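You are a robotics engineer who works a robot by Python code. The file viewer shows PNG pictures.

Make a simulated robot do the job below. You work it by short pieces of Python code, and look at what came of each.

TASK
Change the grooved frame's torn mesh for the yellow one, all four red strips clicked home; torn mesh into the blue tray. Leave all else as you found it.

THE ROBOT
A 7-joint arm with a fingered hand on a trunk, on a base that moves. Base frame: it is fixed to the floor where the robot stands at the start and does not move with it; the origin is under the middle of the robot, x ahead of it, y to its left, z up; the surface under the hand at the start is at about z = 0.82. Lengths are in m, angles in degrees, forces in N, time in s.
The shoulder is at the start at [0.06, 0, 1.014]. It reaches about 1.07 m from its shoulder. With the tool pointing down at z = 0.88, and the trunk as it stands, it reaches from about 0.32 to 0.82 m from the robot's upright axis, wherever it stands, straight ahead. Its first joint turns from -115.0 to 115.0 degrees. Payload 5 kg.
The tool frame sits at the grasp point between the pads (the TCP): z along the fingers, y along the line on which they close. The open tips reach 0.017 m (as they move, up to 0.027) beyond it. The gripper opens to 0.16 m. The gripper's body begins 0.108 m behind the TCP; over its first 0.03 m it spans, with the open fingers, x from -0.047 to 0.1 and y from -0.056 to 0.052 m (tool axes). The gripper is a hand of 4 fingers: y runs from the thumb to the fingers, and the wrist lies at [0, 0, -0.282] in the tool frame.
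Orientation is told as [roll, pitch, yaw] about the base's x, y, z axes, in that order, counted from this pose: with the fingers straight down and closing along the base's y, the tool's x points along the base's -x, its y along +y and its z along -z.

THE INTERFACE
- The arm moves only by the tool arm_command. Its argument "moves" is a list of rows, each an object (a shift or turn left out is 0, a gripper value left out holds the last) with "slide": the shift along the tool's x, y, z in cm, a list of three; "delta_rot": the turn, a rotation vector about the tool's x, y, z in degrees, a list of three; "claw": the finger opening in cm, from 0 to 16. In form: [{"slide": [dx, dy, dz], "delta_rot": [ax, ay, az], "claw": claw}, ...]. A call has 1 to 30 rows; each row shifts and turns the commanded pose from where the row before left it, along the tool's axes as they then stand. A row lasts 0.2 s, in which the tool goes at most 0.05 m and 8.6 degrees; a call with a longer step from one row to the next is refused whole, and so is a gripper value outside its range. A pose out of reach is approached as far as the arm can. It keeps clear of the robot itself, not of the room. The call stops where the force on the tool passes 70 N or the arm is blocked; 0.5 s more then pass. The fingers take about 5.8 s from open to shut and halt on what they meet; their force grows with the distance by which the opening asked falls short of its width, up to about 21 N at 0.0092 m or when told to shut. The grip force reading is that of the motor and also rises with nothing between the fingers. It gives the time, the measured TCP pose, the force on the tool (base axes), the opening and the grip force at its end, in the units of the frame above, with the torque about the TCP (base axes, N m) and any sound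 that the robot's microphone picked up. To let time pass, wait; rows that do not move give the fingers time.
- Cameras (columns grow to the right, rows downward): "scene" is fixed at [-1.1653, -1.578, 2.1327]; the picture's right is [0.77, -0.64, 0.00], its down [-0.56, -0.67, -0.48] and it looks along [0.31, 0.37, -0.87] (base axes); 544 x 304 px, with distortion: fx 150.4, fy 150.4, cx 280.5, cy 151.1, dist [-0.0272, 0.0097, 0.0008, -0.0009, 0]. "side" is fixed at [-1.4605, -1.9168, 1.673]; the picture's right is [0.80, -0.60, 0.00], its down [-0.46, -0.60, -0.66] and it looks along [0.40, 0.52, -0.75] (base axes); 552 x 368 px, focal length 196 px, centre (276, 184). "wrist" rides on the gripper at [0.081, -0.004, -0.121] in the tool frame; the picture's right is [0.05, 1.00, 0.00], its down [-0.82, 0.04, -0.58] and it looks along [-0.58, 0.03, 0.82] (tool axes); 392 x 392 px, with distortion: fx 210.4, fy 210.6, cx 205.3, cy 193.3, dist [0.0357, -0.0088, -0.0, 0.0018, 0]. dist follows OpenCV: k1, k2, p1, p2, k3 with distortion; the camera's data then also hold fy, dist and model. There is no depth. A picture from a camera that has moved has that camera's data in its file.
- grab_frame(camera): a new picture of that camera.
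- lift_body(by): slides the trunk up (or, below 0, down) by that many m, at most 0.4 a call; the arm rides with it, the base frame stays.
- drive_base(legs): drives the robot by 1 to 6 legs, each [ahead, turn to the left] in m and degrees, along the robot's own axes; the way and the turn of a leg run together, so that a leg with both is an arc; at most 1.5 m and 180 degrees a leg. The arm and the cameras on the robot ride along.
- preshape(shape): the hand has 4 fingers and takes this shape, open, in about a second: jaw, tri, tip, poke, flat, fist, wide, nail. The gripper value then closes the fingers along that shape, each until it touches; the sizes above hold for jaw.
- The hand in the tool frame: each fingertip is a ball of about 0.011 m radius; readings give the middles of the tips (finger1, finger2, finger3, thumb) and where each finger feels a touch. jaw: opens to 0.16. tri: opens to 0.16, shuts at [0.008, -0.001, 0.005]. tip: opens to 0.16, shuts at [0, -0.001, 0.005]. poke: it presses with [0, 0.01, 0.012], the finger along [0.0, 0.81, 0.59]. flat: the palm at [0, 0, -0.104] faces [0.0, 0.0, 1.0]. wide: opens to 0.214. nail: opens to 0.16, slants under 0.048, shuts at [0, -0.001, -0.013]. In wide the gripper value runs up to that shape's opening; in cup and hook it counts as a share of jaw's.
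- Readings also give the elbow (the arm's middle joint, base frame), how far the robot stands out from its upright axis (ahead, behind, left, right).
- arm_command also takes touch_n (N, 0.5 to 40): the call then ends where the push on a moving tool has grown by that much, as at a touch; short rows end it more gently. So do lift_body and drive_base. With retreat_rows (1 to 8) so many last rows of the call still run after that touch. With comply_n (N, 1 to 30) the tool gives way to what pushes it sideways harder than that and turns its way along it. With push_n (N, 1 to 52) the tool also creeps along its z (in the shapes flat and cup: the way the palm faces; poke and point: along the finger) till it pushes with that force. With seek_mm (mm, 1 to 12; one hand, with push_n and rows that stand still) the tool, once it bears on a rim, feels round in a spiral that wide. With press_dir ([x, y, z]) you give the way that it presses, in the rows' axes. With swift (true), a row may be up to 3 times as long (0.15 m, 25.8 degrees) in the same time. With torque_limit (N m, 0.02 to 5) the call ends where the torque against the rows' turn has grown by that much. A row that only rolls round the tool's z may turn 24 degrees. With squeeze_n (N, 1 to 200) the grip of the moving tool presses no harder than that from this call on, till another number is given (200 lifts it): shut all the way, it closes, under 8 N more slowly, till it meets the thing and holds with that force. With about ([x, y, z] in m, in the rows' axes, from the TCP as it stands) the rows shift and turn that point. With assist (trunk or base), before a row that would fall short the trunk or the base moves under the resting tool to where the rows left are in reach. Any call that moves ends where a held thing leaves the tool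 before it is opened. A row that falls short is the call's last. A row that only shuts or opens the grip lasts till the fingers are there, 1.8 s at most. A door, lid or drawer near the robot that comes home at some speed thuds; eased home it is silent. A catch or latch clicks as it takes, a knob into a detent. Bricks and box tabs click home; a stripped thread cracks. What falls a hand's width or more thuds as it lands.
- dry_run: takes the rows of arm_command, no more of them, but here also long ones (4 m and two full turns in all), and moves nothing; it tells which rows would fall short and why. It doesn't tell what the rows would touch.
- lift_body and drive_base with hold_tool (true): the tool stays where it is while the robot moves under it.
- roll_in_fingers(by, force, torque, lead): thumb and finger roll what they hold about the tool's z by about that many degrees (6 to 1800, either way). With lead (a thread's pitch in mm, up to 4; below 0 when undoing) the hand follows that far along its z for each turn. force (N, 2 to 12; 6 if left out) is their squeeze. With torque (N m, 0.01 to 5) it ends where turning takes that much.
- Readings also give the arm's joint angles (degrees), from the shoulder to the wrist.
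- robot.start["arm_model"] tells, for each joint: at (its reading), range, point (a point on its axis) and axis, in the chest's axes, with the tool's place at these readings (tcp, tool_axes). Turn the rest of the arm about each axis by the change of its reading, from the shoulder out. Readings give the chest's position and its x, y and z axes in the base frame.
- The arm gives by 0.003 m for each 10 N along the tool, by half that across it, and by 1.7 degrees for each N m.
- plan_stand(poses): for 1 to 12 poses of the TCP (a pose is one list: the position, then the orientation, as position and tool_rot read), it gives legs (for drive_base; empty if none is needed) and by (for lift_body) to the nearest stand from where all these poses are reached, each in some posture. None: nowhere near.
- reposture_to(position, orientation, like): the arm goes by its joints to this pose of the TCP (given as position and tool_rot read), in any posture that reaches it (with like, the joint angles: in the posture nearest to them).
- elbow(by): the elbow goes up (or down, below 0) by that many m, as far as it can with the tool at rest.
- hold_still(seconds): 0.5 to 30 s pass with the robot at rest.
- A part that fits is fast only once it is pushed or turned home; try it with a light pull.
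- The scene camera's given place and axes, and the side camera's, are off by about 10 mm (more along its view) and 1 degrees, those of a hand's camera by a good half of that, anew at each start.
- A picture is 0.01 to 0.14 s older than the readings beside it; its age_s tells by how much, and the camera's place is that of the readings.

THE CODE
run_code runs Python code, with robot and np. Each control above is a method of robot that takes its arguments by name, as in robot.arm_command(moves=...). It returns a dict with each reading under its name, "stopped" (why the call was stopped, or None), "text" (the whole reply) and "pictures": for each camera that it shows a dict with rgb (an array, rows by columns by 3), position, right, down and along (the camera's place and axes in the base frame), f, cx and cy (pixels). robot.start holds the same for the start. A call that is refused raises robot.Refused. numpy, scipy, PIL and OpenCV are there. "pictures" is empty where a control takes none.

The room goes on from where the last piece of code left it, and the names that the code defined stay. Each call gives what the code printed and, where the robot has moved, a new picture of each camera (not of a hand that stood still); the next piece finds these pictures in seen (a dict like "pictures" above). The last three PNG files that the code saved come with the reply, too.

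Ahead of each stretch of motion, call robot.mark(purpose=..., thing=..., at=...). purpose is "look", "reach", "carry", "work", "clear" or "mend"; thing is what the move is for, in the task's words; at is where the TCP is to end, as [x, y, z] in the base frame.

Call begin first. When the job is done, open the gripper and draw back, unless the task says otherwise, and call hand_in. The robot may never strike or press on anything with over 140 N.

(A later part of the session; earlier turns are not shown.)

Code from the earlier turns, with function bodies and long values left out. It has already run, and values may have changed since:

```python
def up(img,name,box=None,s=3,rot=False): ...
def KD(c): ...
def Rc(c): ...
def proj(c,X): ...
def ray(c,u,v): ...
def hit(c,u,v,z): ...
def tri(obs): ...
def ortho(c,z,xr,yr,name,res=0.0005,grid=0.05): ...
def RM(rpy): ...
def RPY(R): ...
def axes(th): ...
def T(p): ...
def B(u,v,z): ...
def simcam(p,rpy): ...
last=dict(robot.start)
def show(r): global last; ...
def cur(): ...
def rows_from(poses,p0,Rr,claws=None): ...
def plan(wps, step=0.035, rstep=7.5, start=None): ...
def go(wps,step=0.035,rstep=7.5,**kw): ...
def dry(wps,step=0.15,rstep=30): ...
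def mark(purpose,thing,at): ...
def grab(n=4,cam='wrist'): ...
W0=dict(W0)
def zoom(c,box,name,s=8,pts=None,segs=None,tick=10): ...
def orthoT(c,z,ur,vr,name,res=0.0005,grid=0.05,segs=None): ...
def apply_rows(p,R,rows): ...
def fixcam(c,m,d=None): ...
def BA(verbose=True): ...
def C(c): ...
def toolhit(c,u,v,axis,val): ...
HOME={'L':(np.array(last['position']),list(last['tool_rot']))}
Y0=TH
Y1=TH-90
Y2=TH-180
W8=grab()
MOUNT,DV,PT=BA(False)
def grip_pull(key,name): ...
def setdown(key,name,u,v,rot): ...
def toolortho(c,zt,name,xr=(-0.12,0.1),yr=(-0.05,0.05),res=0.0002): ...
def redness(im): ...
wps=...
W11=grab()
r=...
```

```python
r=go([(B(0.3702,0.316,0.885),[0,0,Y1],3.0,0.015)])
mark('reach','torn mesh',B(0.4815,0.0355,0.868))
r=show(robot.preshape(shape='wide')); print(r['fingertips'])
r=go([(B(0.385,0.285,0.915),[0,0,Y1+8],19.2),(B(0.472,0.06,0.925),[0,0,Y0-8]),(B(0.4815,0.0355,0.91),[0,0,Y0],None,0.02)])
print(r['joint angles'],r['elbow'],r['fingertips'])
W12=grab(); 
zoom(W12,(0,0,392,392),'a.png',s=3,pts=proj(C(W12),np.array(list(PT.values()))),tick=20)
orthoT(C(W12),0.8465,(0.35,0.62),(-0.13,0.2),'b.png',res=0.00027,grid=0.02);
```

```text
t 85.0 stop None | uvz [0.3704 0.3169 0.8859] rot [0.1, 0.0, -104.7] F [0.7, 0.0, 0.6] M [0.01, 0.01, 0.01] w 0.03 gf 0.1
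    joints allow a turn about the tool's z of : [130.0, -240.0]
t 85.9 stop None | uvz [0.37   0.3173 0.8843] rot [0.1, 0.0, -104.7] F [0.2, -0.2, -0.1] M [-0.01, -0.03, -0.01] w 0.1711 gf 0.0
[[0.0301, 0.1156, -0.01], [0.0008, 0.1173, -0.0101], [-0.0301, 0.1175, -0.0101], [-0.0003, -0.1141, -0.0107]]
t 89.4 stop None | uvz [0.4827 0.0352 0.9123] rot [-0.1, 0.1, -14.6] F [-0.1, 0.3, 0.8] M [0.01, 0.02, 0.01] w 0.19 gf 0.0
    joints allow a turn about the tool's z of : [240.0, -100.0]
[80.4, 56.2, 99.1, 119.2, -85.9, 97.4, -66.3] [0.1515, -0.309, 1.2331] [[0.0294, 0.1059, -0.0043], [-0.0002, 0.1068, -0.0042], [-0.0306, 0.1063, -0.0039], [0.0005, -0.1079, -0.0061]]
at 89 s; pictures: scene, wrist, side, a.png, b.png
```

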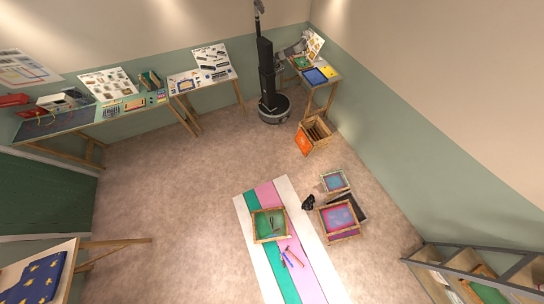

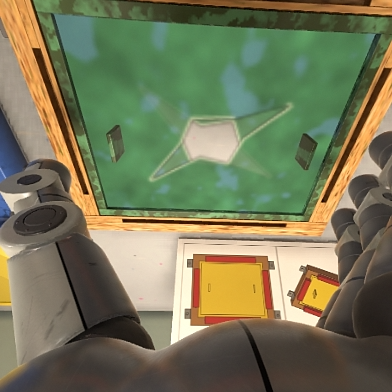

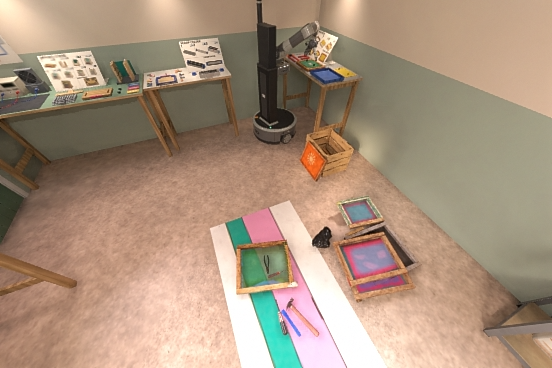

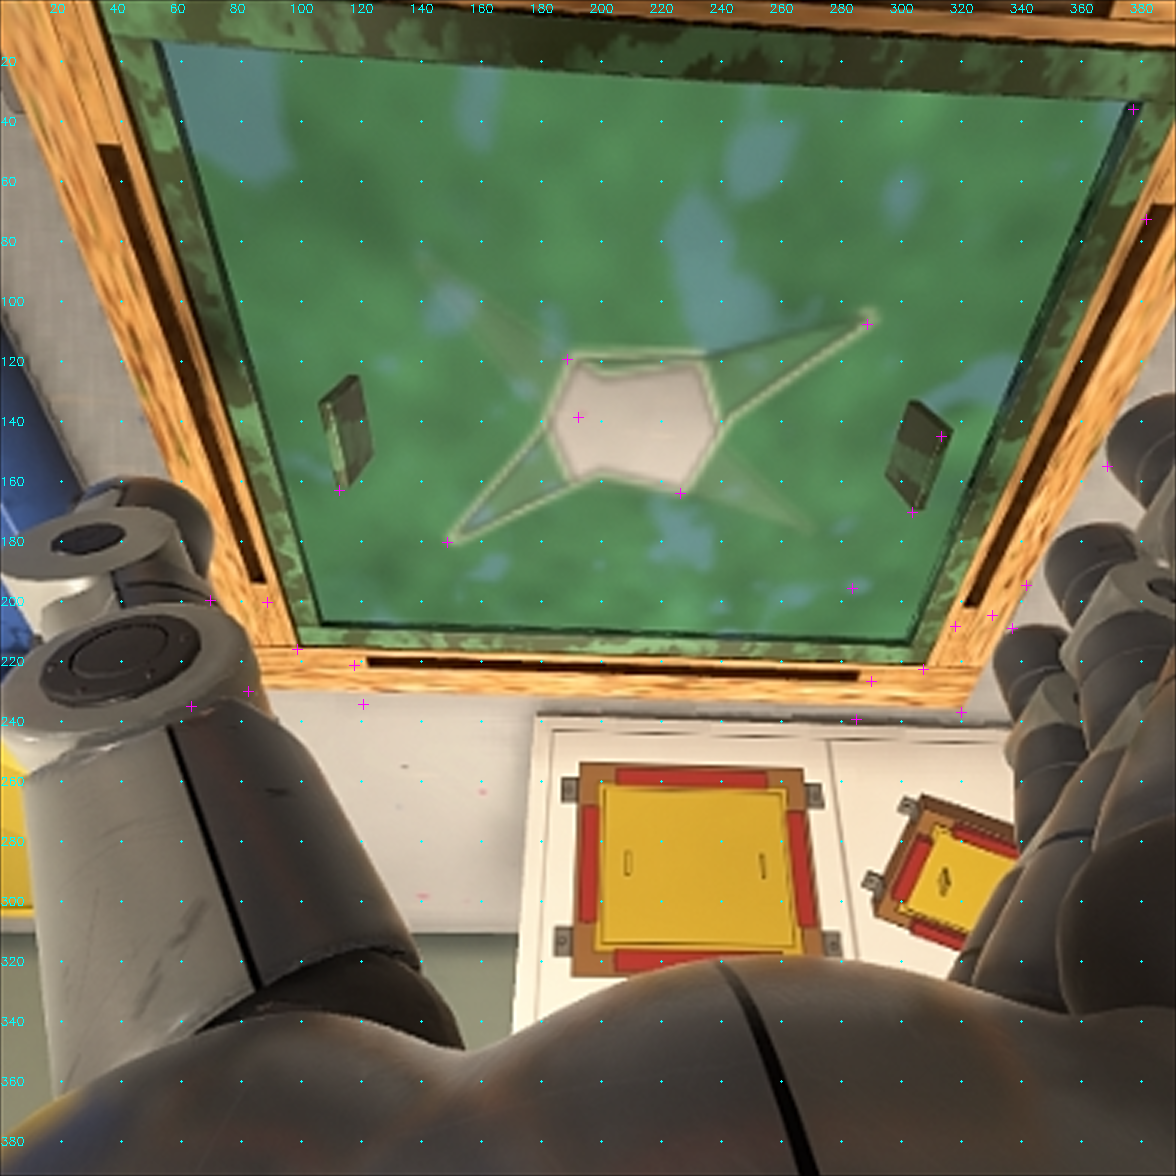

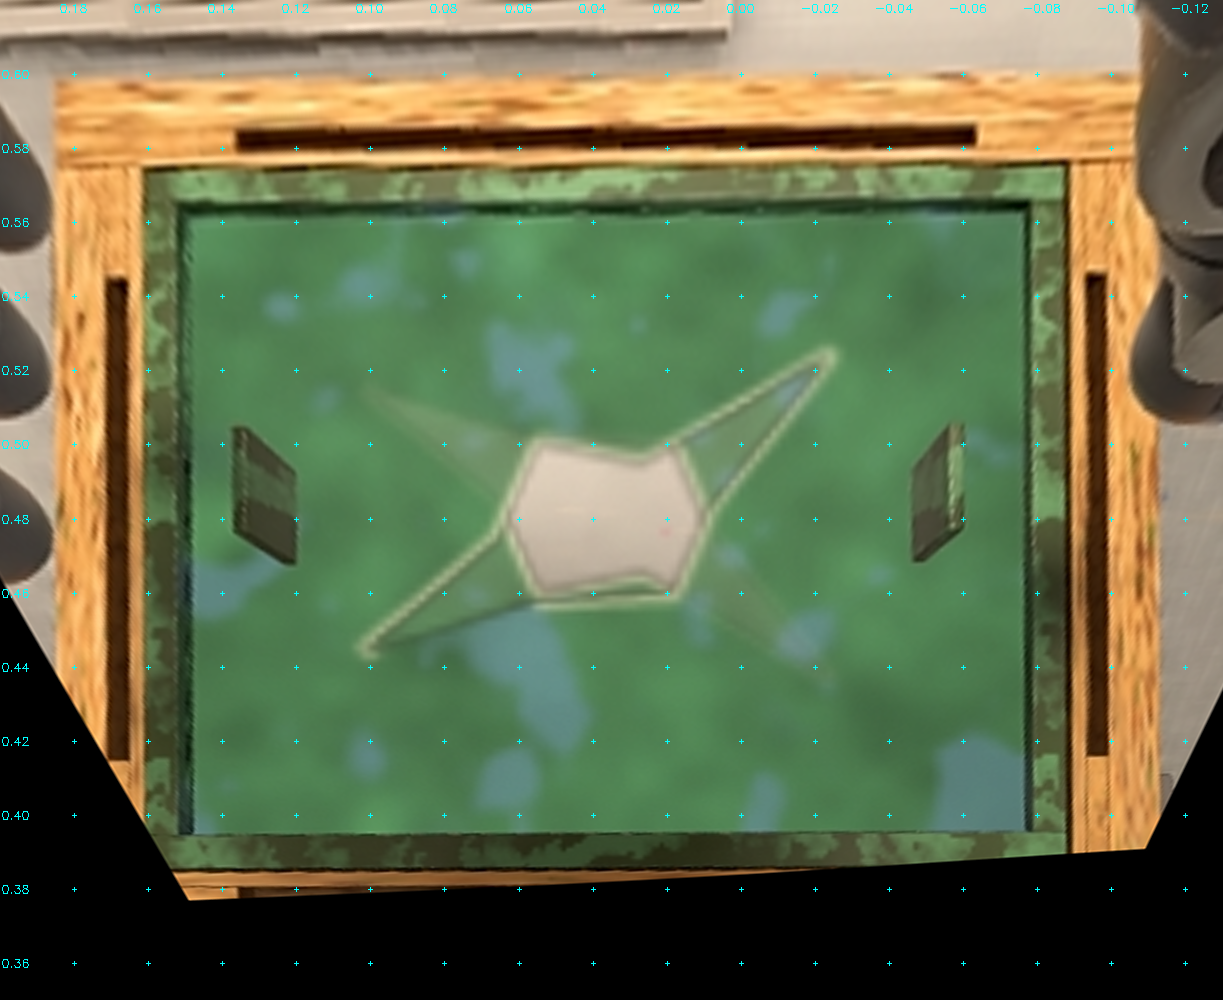

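```python
print(toolhit(W12,29,179,0,0.013),toolhit(W12,40,218,0,0.015),toolhit(W12,388,194,0,0.011))
r=go([(B(0.4803,0.0365,0.872),[0,0,Y0],None,0.01),(B(0.4803,0.0365,0.8632),[0,0,Y0],None,0.003)],touch_n=3)
if not r['stopped']:
    r=show(robot.arm_command(moves=[{'claw':16.3},{},{}],squeeze_n=7))
    print(r['fingertips'])
W13=grab(); up(W13['rgb'],'w.png',s=3)
```

```text
[ 0.013      -0.09882337 -0.02689699] [ 0.015      -0.07330591 -0.05872089] [ 0.011       0.10028863 -0.02473863]
t 91.9 stop None | uvz [0.4802 0.0359 0.8613] rot [-0.1, 0.2, -14.6] F [0.8, -0.4, -0.5] M [-0.03, 0.03, 0.03] w 0.19 gf 0.0
    joints allow a turn about the tool's z of : [230.0, -110.0]
t 93.1 stop None | uvz [0.4799 0.0347 0.8603] rot [-0.2, 0.2, -14.6] F [-2.0, -2.6, 0.6] M [-0.06, 0.0, -0.01] w 0.181 gf 6.8
    mean force : [-0.67, -1.87, 0.78]
    touch : [None, [-0.0003, 0.0874, -0.0106], None, [0.0006, -0.0871, -0.01]]
    joints allow a turn about the tool's z of : [230.0, -110.0]
[[0.03, 0.0967, 0.0027], [0.0002, 0.0991, 0.0007], [-0.0295, 0.097, 0.0005], [0.0004, -0.1005, -0.0012]]
at 93 s; pictures: scene, wrist, side, w.png
```

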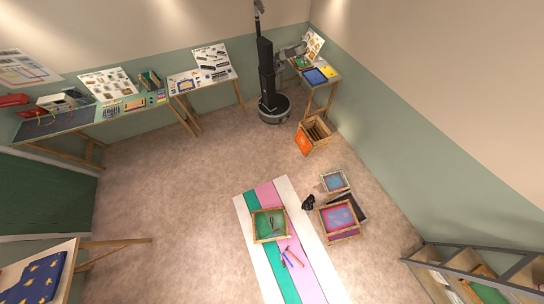

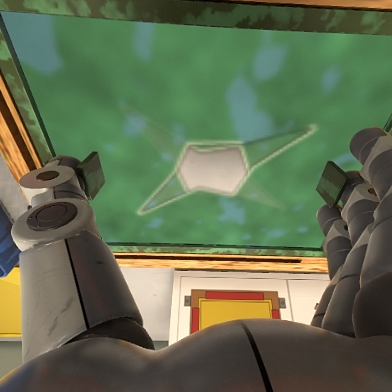

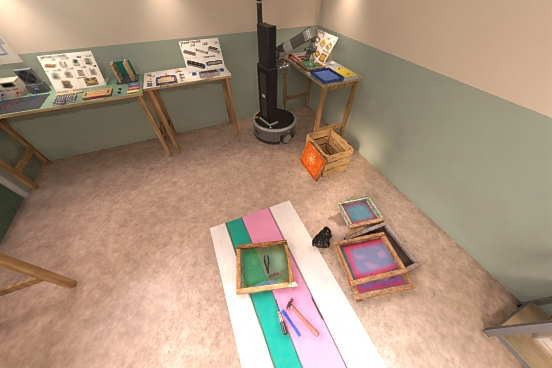

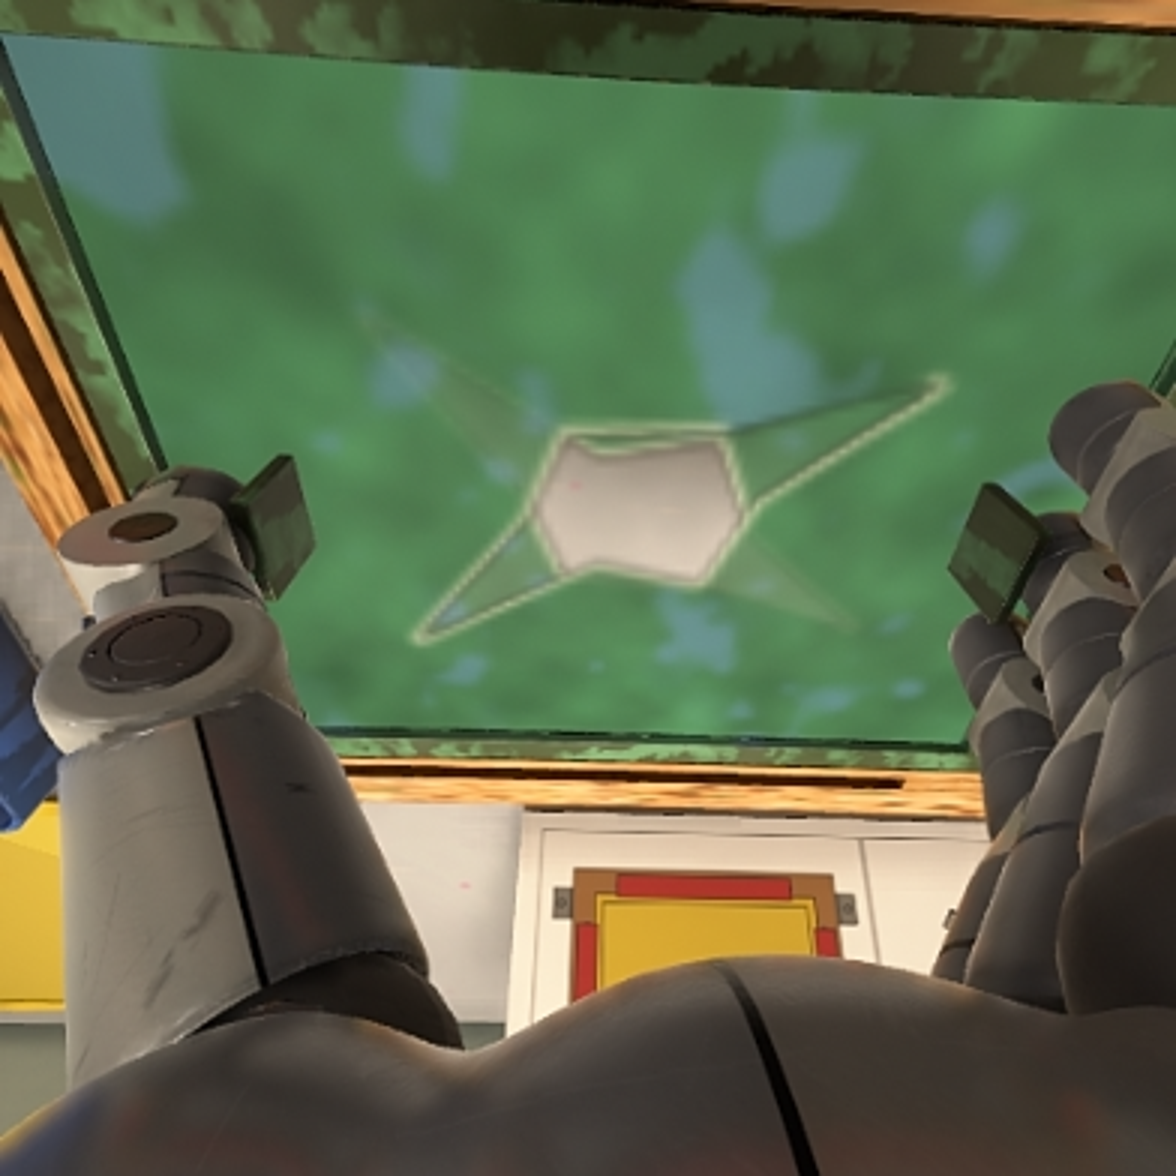

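```python
HOME['M']=(np.array(last['position']),list(last['tool_rot']))
mark('carry','torn mesh',B(0.482,-0.32,0.84))
r=go([(B(0.48,0.035,0.872),[0,0,Y0],None,0.003),(B(0.48,0.035,0.895),[0,0,Y0],None,0.008)])
W14=grab(); up(W14['rgb'],'w.png',s=3)
zoom(W0,(0,0,150,220),'a.png',s=5)
zoom(W8,(130,255,300,335),'b.png',s=6)
```

```text
t 94.9 stop stopped in row 7: the held thing left the tool; the commanded pose is now the measured one | uvz [0.4807 0.036  0.8957] rot [0.0, 0.1, -14.6] F [0.2, -2.3, -0.2] M [0.02, -0.02, 0.01] w 0.179 gf 6.7
    touch : [None, None, None, [-0.0003, -0.0828, -0.0014]]
    joints allow a turn about the tool's z of : [240.0, -100.0]
    stopped in row 7 : the held thing left the tool; the commanded pose is now the measured one
at 95 s; pictures: scene, wrist, side, w.png, a.png, b.png
```

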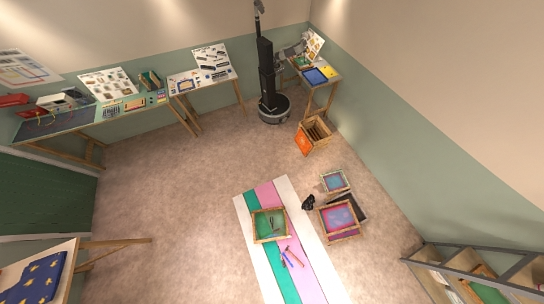

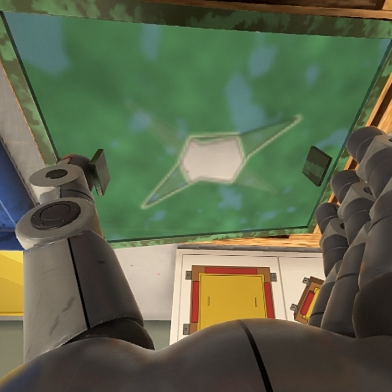

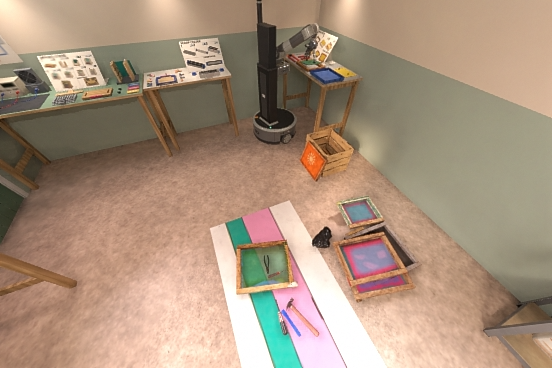

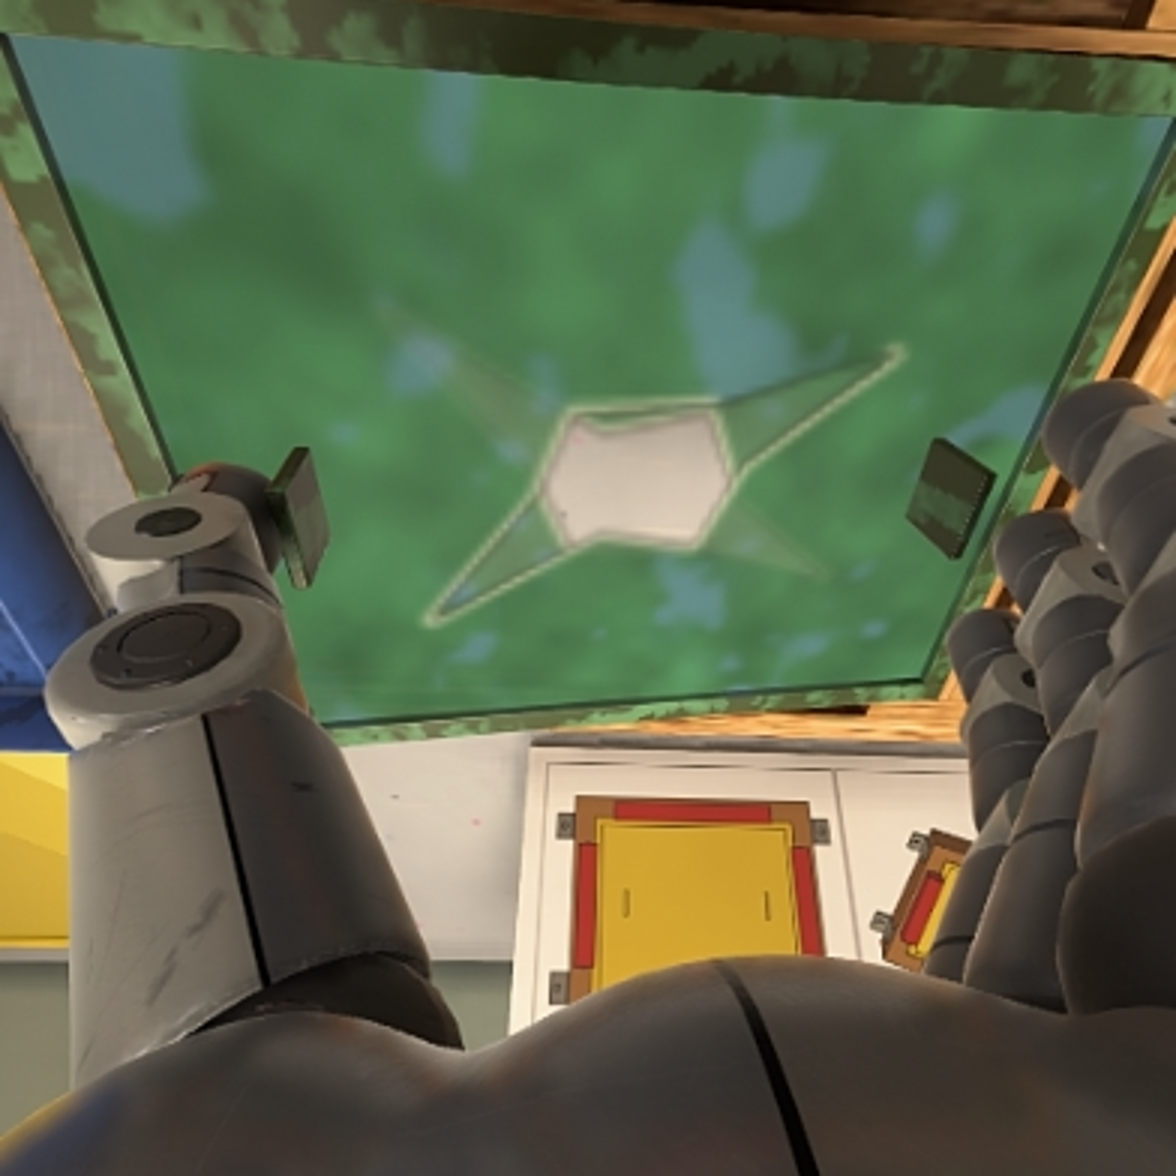

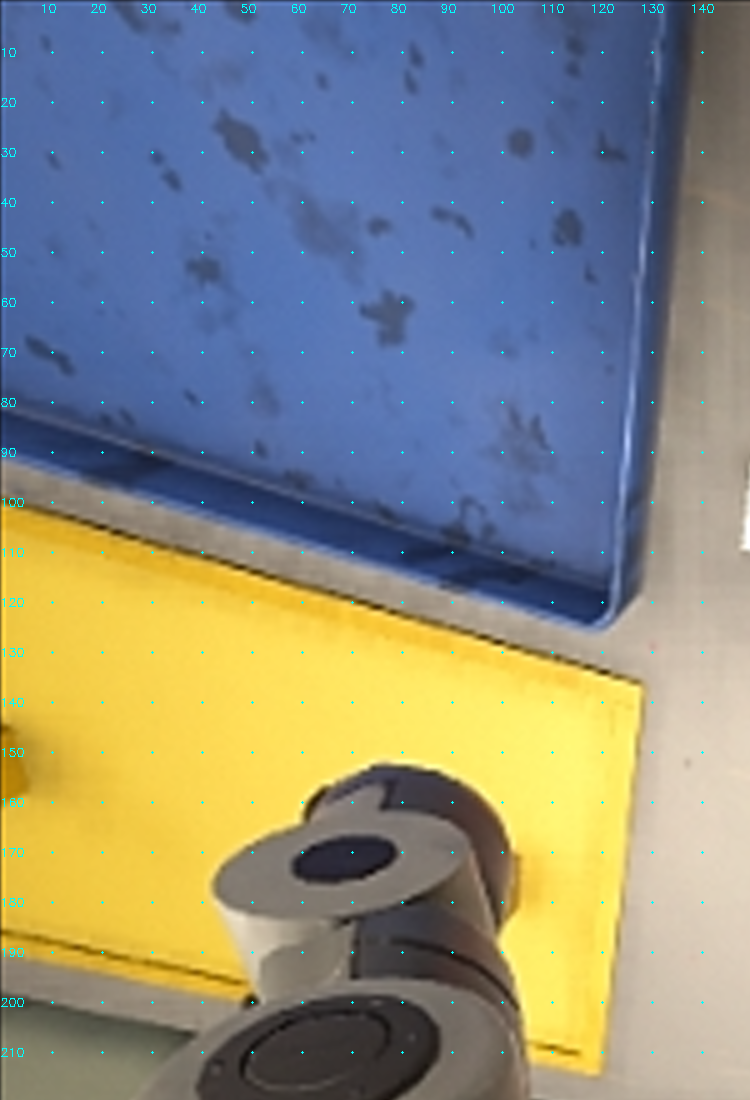

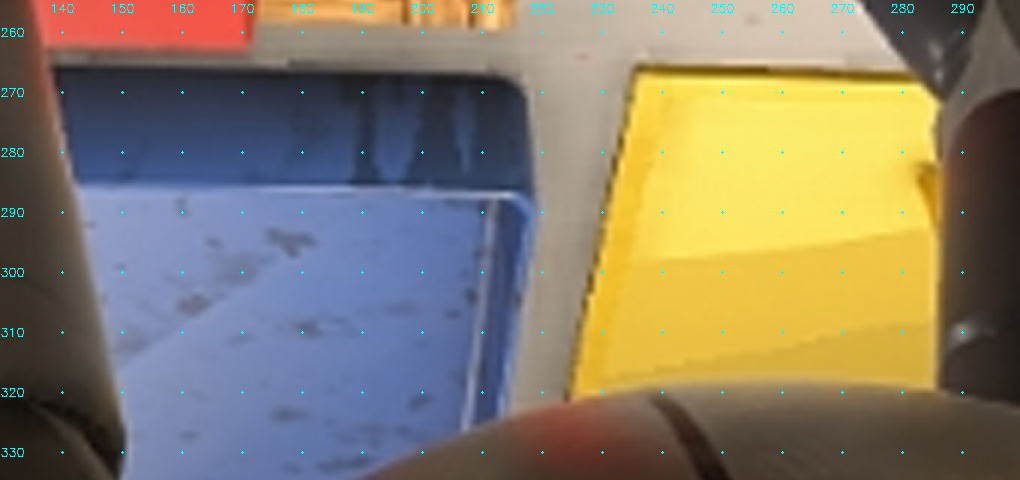

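```python
print(last['fingertips'])
mark('mend','torn mesh',B(0.48,0.035,0.865))
r=go([(B(0.4805,0.035,0.877),[0,0,Y0],None,0.005),(B(0.4805,0.034,0.868),[0,0,Y0],None,0.002)],touch_n=5)
print(r['fingertips'])
W15=grab(); up(W15['rgb'],'w.png',s=3)
```

```text
[[0.03, 0.0967, 0.0027], [-0.0001, 0.0977, 0.0019], [-0.0299, 0.0969, 0.0015], [-0.0004, -0.0948, 0.0021]]
t 97.7 stop None | uvz [0.4802 0.0333 0.8703] rot [0.5, 0.1, -14.6] F [-1.0, -2.0, 2.2] M [0.34, -0.09, 0.03] w 0.1689 gf 6.5
    touch : [None, [-0.0001, 0.0901, -0.002], None, [0.0005, -0.0848, -0.0037]]
    joints allow a turn about the tool's z of : [230.0, -110.0]
[[0.0296, 0.093, 0.0041], [0.0005, 0.0989, 0.0021], [-0.0304, 0.0939, 0.0035], [-0.0002, -0.0977, 0.0023]]
at 98 s; pictures: scene, wrist, side, w.png
```

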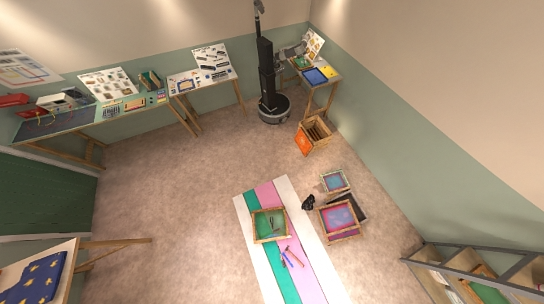

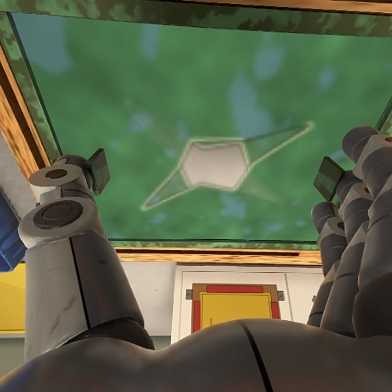

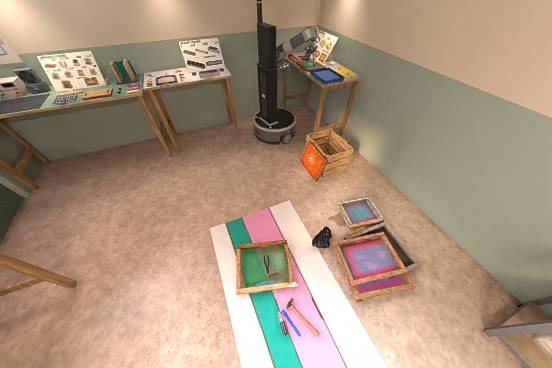

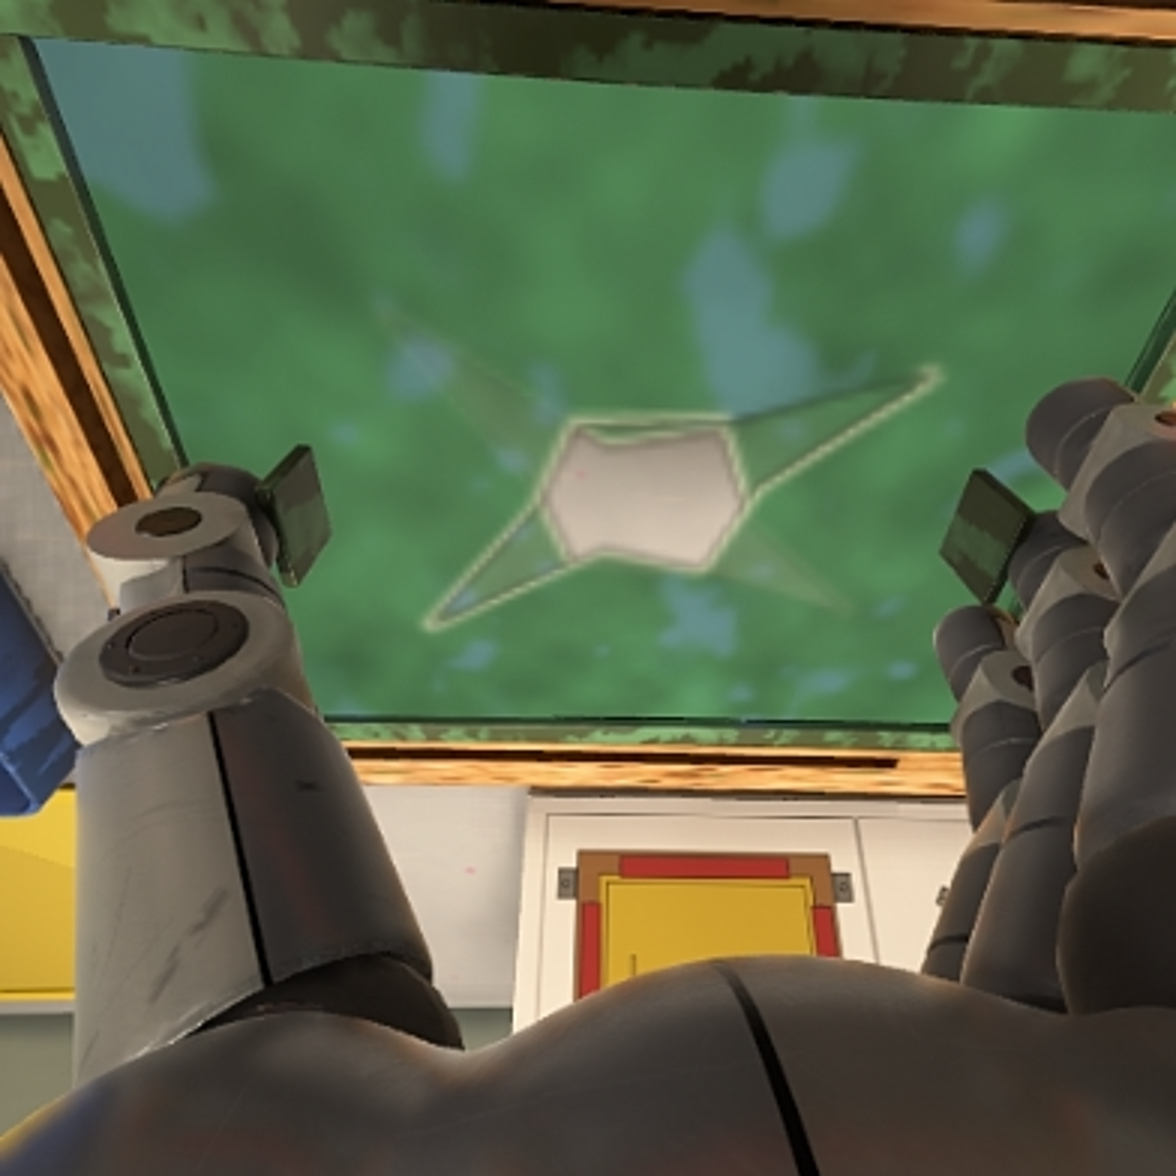

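```python
r=show(robot.arm_command(moves=[{'claw':18.6}]))
r=go([(B(0.4805,0.034,0.8645),[0,0,Y0],None,0.003)])
r=show(robot.arm_command(moves=[{'claw':15.5},{},{},{}],squeeze_n=200))
print(r['fingertips'])
W16=grab(); up(W16['rgb'],'w.png',s=3)
```

```text
t 99.2 stop None | uvz [0.4806 0.0336 0.8686] rot [-0.1, 0.1, -14.6] F [0.6, -0.7, -0.4] M [0.0, -0.01, 0.03] w 0.1864 gf 0.1
    mean force : [-0.11, -0.6, 0.77]
    joints allow a turn about the tool's z of : [230.0, -110.0]
t 100.0 stop None | uvz [0.4784 0.0336 0.8646] rot [-0.1, 0.2, -14.6] F [0.1, 0.6, 0.4] M [0.04, 0.03, 0.0] w 0.1855 gf 0.0
    joints allow a turn about the tool's z of : [230.0, -110.0]
t 101.9 stop None | uvz [0.4792 0.0317 0.8663] rot [-0.3, -0.1, -14.6] F [-2.2, -5.1, 3.8] M [-0.25, 0.06, 0.05] w 0.1608 gf 15.9
    mean force : [-1.29, -3.17, 1.96]
    touch : [[0.0294, 0.084, 0.0185], [-0.0001, 0.0899, -0.0065], [-0.0297, 0.0835, 0.0184], [0.0007, -0.0841, -0.0054]]
    joints allow a turn about the tool's z of : [230.0, -110.0]
[[0.03, 0.0836, 0.0086], [0.0, 0.1002, 0.0003], [-0.0304, 0.0847, 0.0087], [-0.0002, -0.0958, 0.0013]]
at 102 s; pictures: scene, wrist, side, w.png
```

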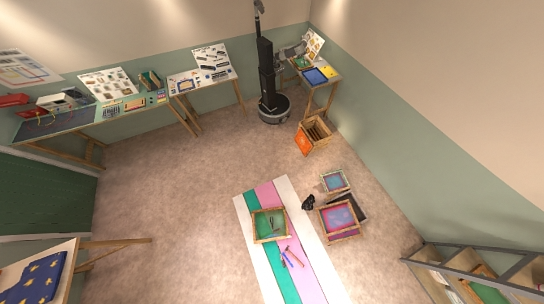

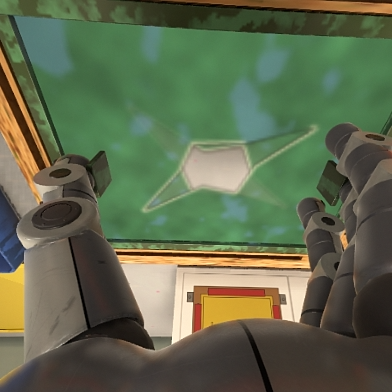

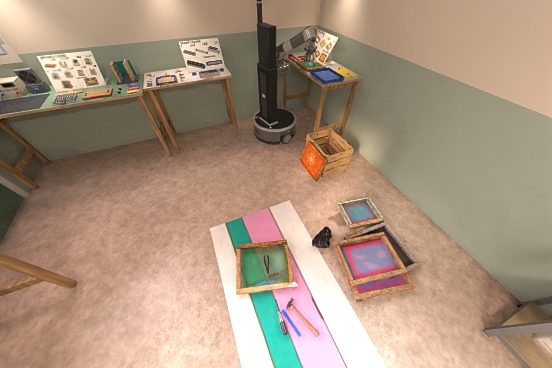

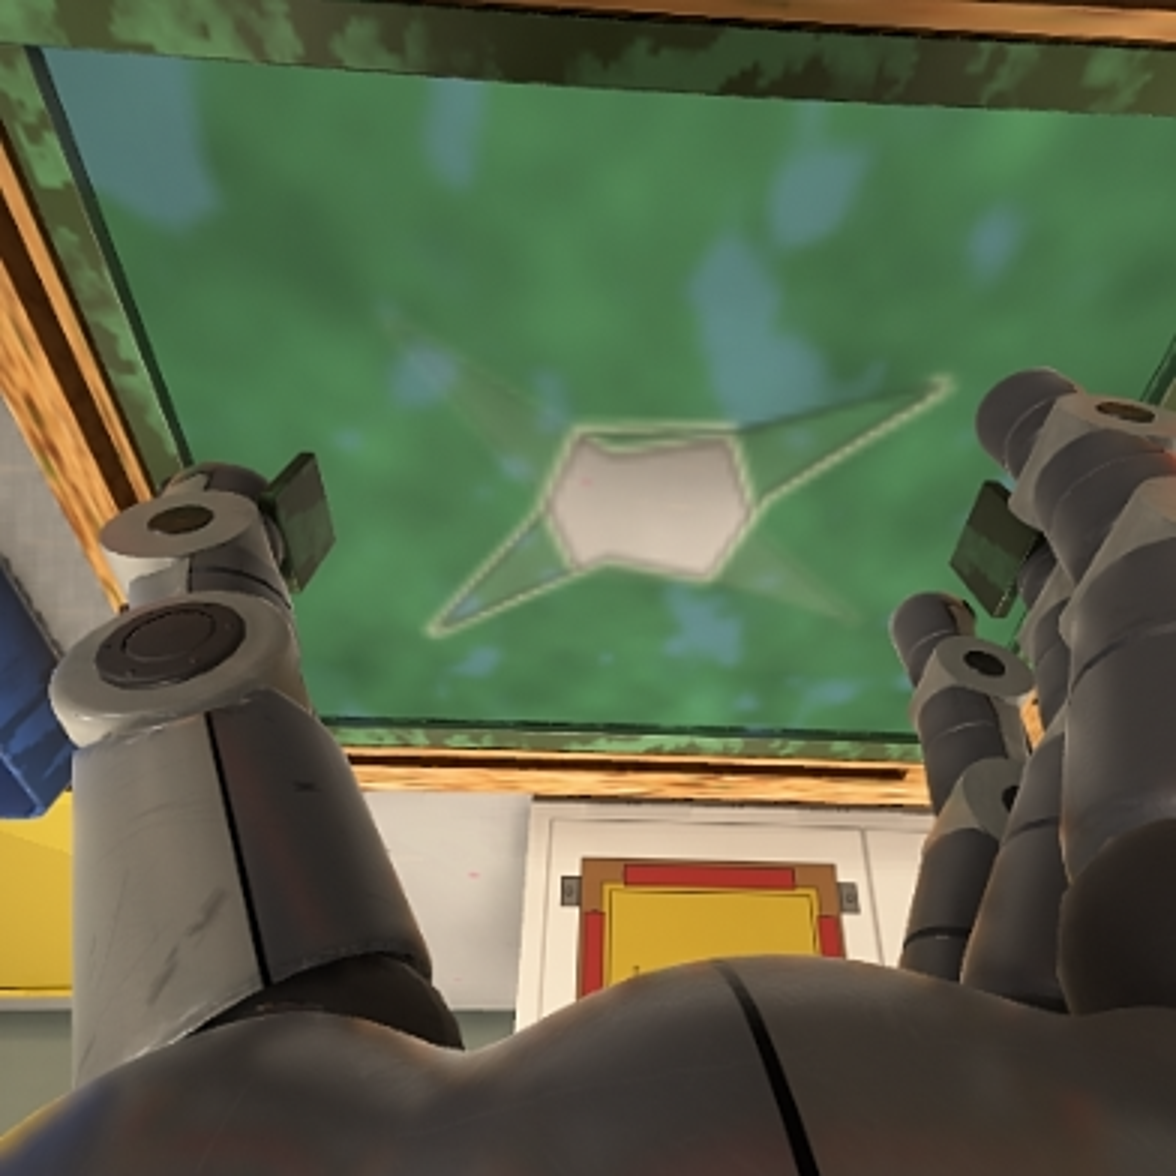

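```python
mark('mend','torn mesh',B(0.4807,0.1215,0.866))
r=show(robot.arm_command(moves=[{'claw':18.8}]))
r=go([(B(0.4795,0.034,0.885),[0,0,Y0],None,0.01),(B(0.48,0.055,0.903),[0,0,Y0],None,0.02)])
r=show(robot.preshape(shape='tip')); print(r['fingertips'])
r=go([(B(0.4807,0.1215,0.896),[0,0,Y0],1.8,0.003)])
print(r['fingertips'])
W17=grab(); up(W17['rgb'],'w.png',s=3)
orthoT(C(W17),0.8465,(0.35,0.62),(-0.13,0.2),'b.png',res=0.00027,grid=0.02);
```

```text
t 103.7 stop None | uvz [0.4793 0.0318 0.8662] rot [-0.3, -0.1, -14.6] F [0.2, 0.1, 0.1] M [0.06, -0.01, -0.01] w 0.188 gf 0.0
    mean force : [-0.31, -0.14, -0.1]
    joints allow a turn about the tool's z of : [230.0, -110.0]
t 104.9 stop None | uvz [0.4791 0.0587 0.9009] rot [0.3, 0.1, -14.6] F [1.1, -0.5, -0.7] M [-0.01, 0.03, 0.03] w 0.1884 gf 0.1
    joints allow a turn about the tool's z of : [260.0, -110.0]
t 105.8 stop None | uvz [0.479  0.0584 0.9008] rot [0.5, 0.1, -14.6] F [1.3, 0.0, -0.2] M [-0.01, 0.01, -0.01] w 0.1601 gf 0.2
[[0.0296, 0.124, -0.0135], [0.0002, 0.0914, 0.0063], [-0.0296, 0.1251, -0.015], [0.0001, -0.0936, 0.0029]]
t 110.5 stop None | uvz [0.4828 0.1217 0.896 ] rot [0.0, -0.1, -14.7] F [0.8, -0.4, 0.4] M [0.0, -0.02, -0.01] w 0.0183 gf 0.0
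    joints allow a turn about the tool's z of : [230.0, -110.0]
[[0.03, 0.1248, -0.0152], [-0.0004, 0.0184, 0.0058], [-0.0296, 0.1251, -0.015], [0.0001, -0.0223, 0.0041]]
at 111 s; pictures: scene, wrist, side, w.png, b.png
```

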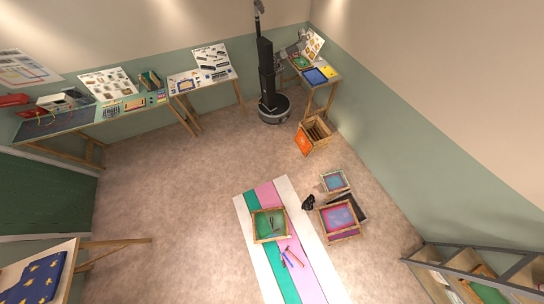

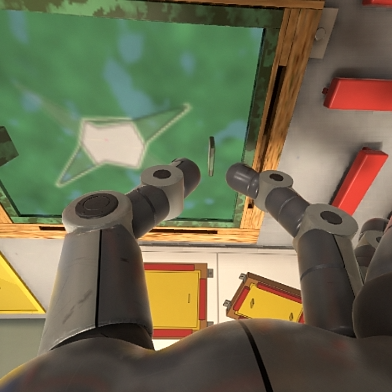

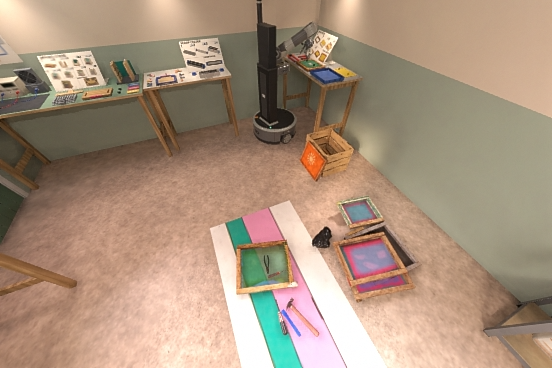

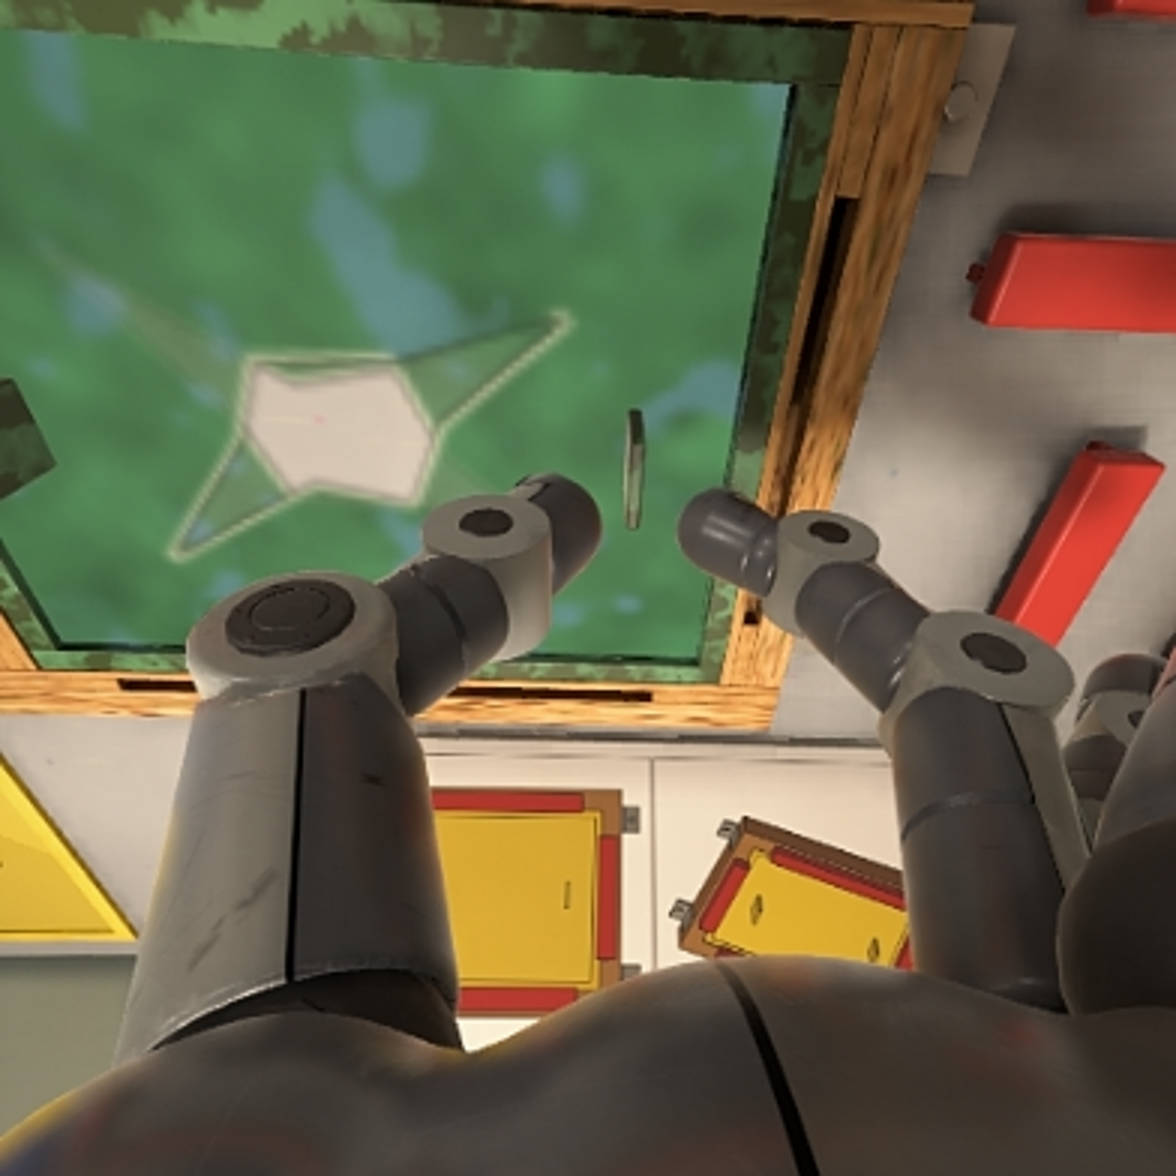

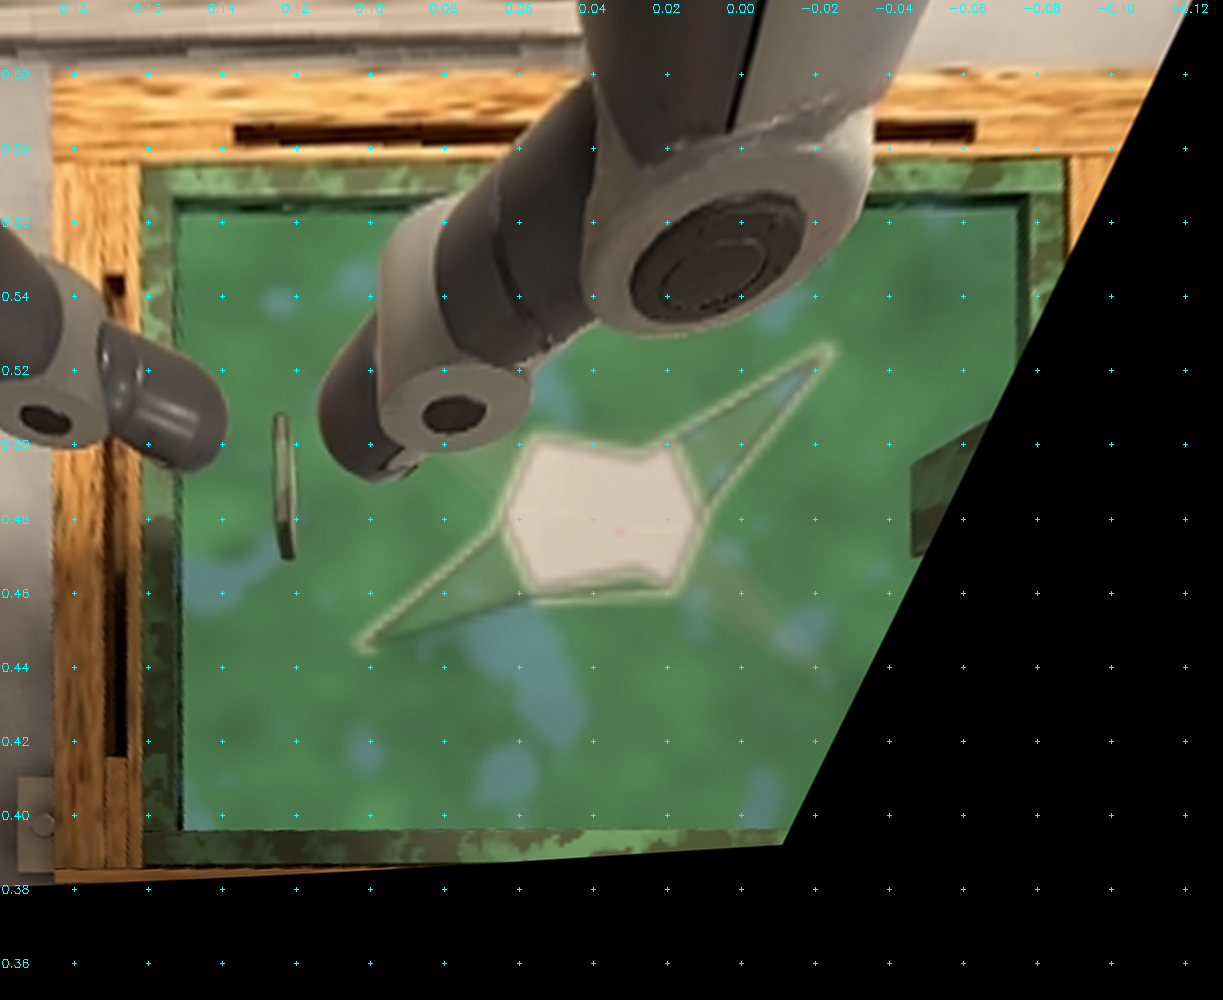

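```python
mark('reach','torn mesh',B(0.4812,0.122,0.866))
r=go([(B(0.4812,0.122,0.872),[0,0,Y0],None,0.006),(B(0.4812,0.122,0.864),[0,0,Y0],None,0.0012)],touch_n=2.0)
r=show(robot.arm_command(moves=[{'claw':0},{}])); print(r['fingertips'])
W18=grab(); up(W18['rgb'],'a.png',s=2.5)
if r['gripper_force']>10:
    mark('carry','torn mesh',B(0.482,-0.235,0.842))
    p=T(np.array(r['position']))
    r=go([(B(p[0],p[1],0.876),[0,0,Y0],None,0.0025),(B(p[0],p[1],0.89),[0,0,Y0],None,0.005)])
    W19=grab(); up(W19['rgb'],'w.png',s=2.5)
```

```text
t 113.7 stop stopped in row 12: the force on the tool changed by as much as was asked; the commanded pose now lies on the row's line, as far along as the tool got | uvz [0.481  0.121  0.8667] rot [0.0, -0.1, -14.7] F [-0.6, -0.1, 0.8] M [0.01, 0.0, -0.03] w 0.0183 gf 0.1
    touch : [None, None, None, [0.0057, -0.024, 0.0187]]
    joints allow a turn about the tool's z of : [220.0, -120.0]
    stopped in row 12 : the force on the tool changed by as much as was asked; the commanded pose now lies on the row's line, as far along as the tool got
t 115.6 stop None | uvz [0.4811 0.121  0.8664] rot [0.0, -0.1, -14.7] F [-0.1, -0.4, 0.7] M [0.0, 0.03, -0.01] w 0.0011 gf 21.0
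    mean force : [-0.15, -0.23, 0.41]
    touch : [None, [0.0002, 0.0022, 0.0062], None, [-0.0007, -0.0039, 0.0048]]
    joints allow a turn about the tool's z of : [220.0, -120.0]
[[0.0295, 0.1042, -0.0013], [0.0003, 0.0084, 0.0059], [-0.0299, 0.1065, -0.0013], [0.0002, -0.0117, 0.0031]]
t 117.4 stop None | uvz [0.4813 0.1214 0.8902] rot [0.0, 0.3, -14.6] F [-0.9, -0.2, -0.6] M [0.03, -0.05, 0.0] w 0.0011 gf 21.3
    touch : [None, [0.0, 0.002, 0.0062], None, [0.0006, -0.0028, 0.0046]]
    joints allow a turn about the tool's z of : [230.0, -110.0]
at 117 s; pictures: scene, wrist, side, a.png, w.png
```

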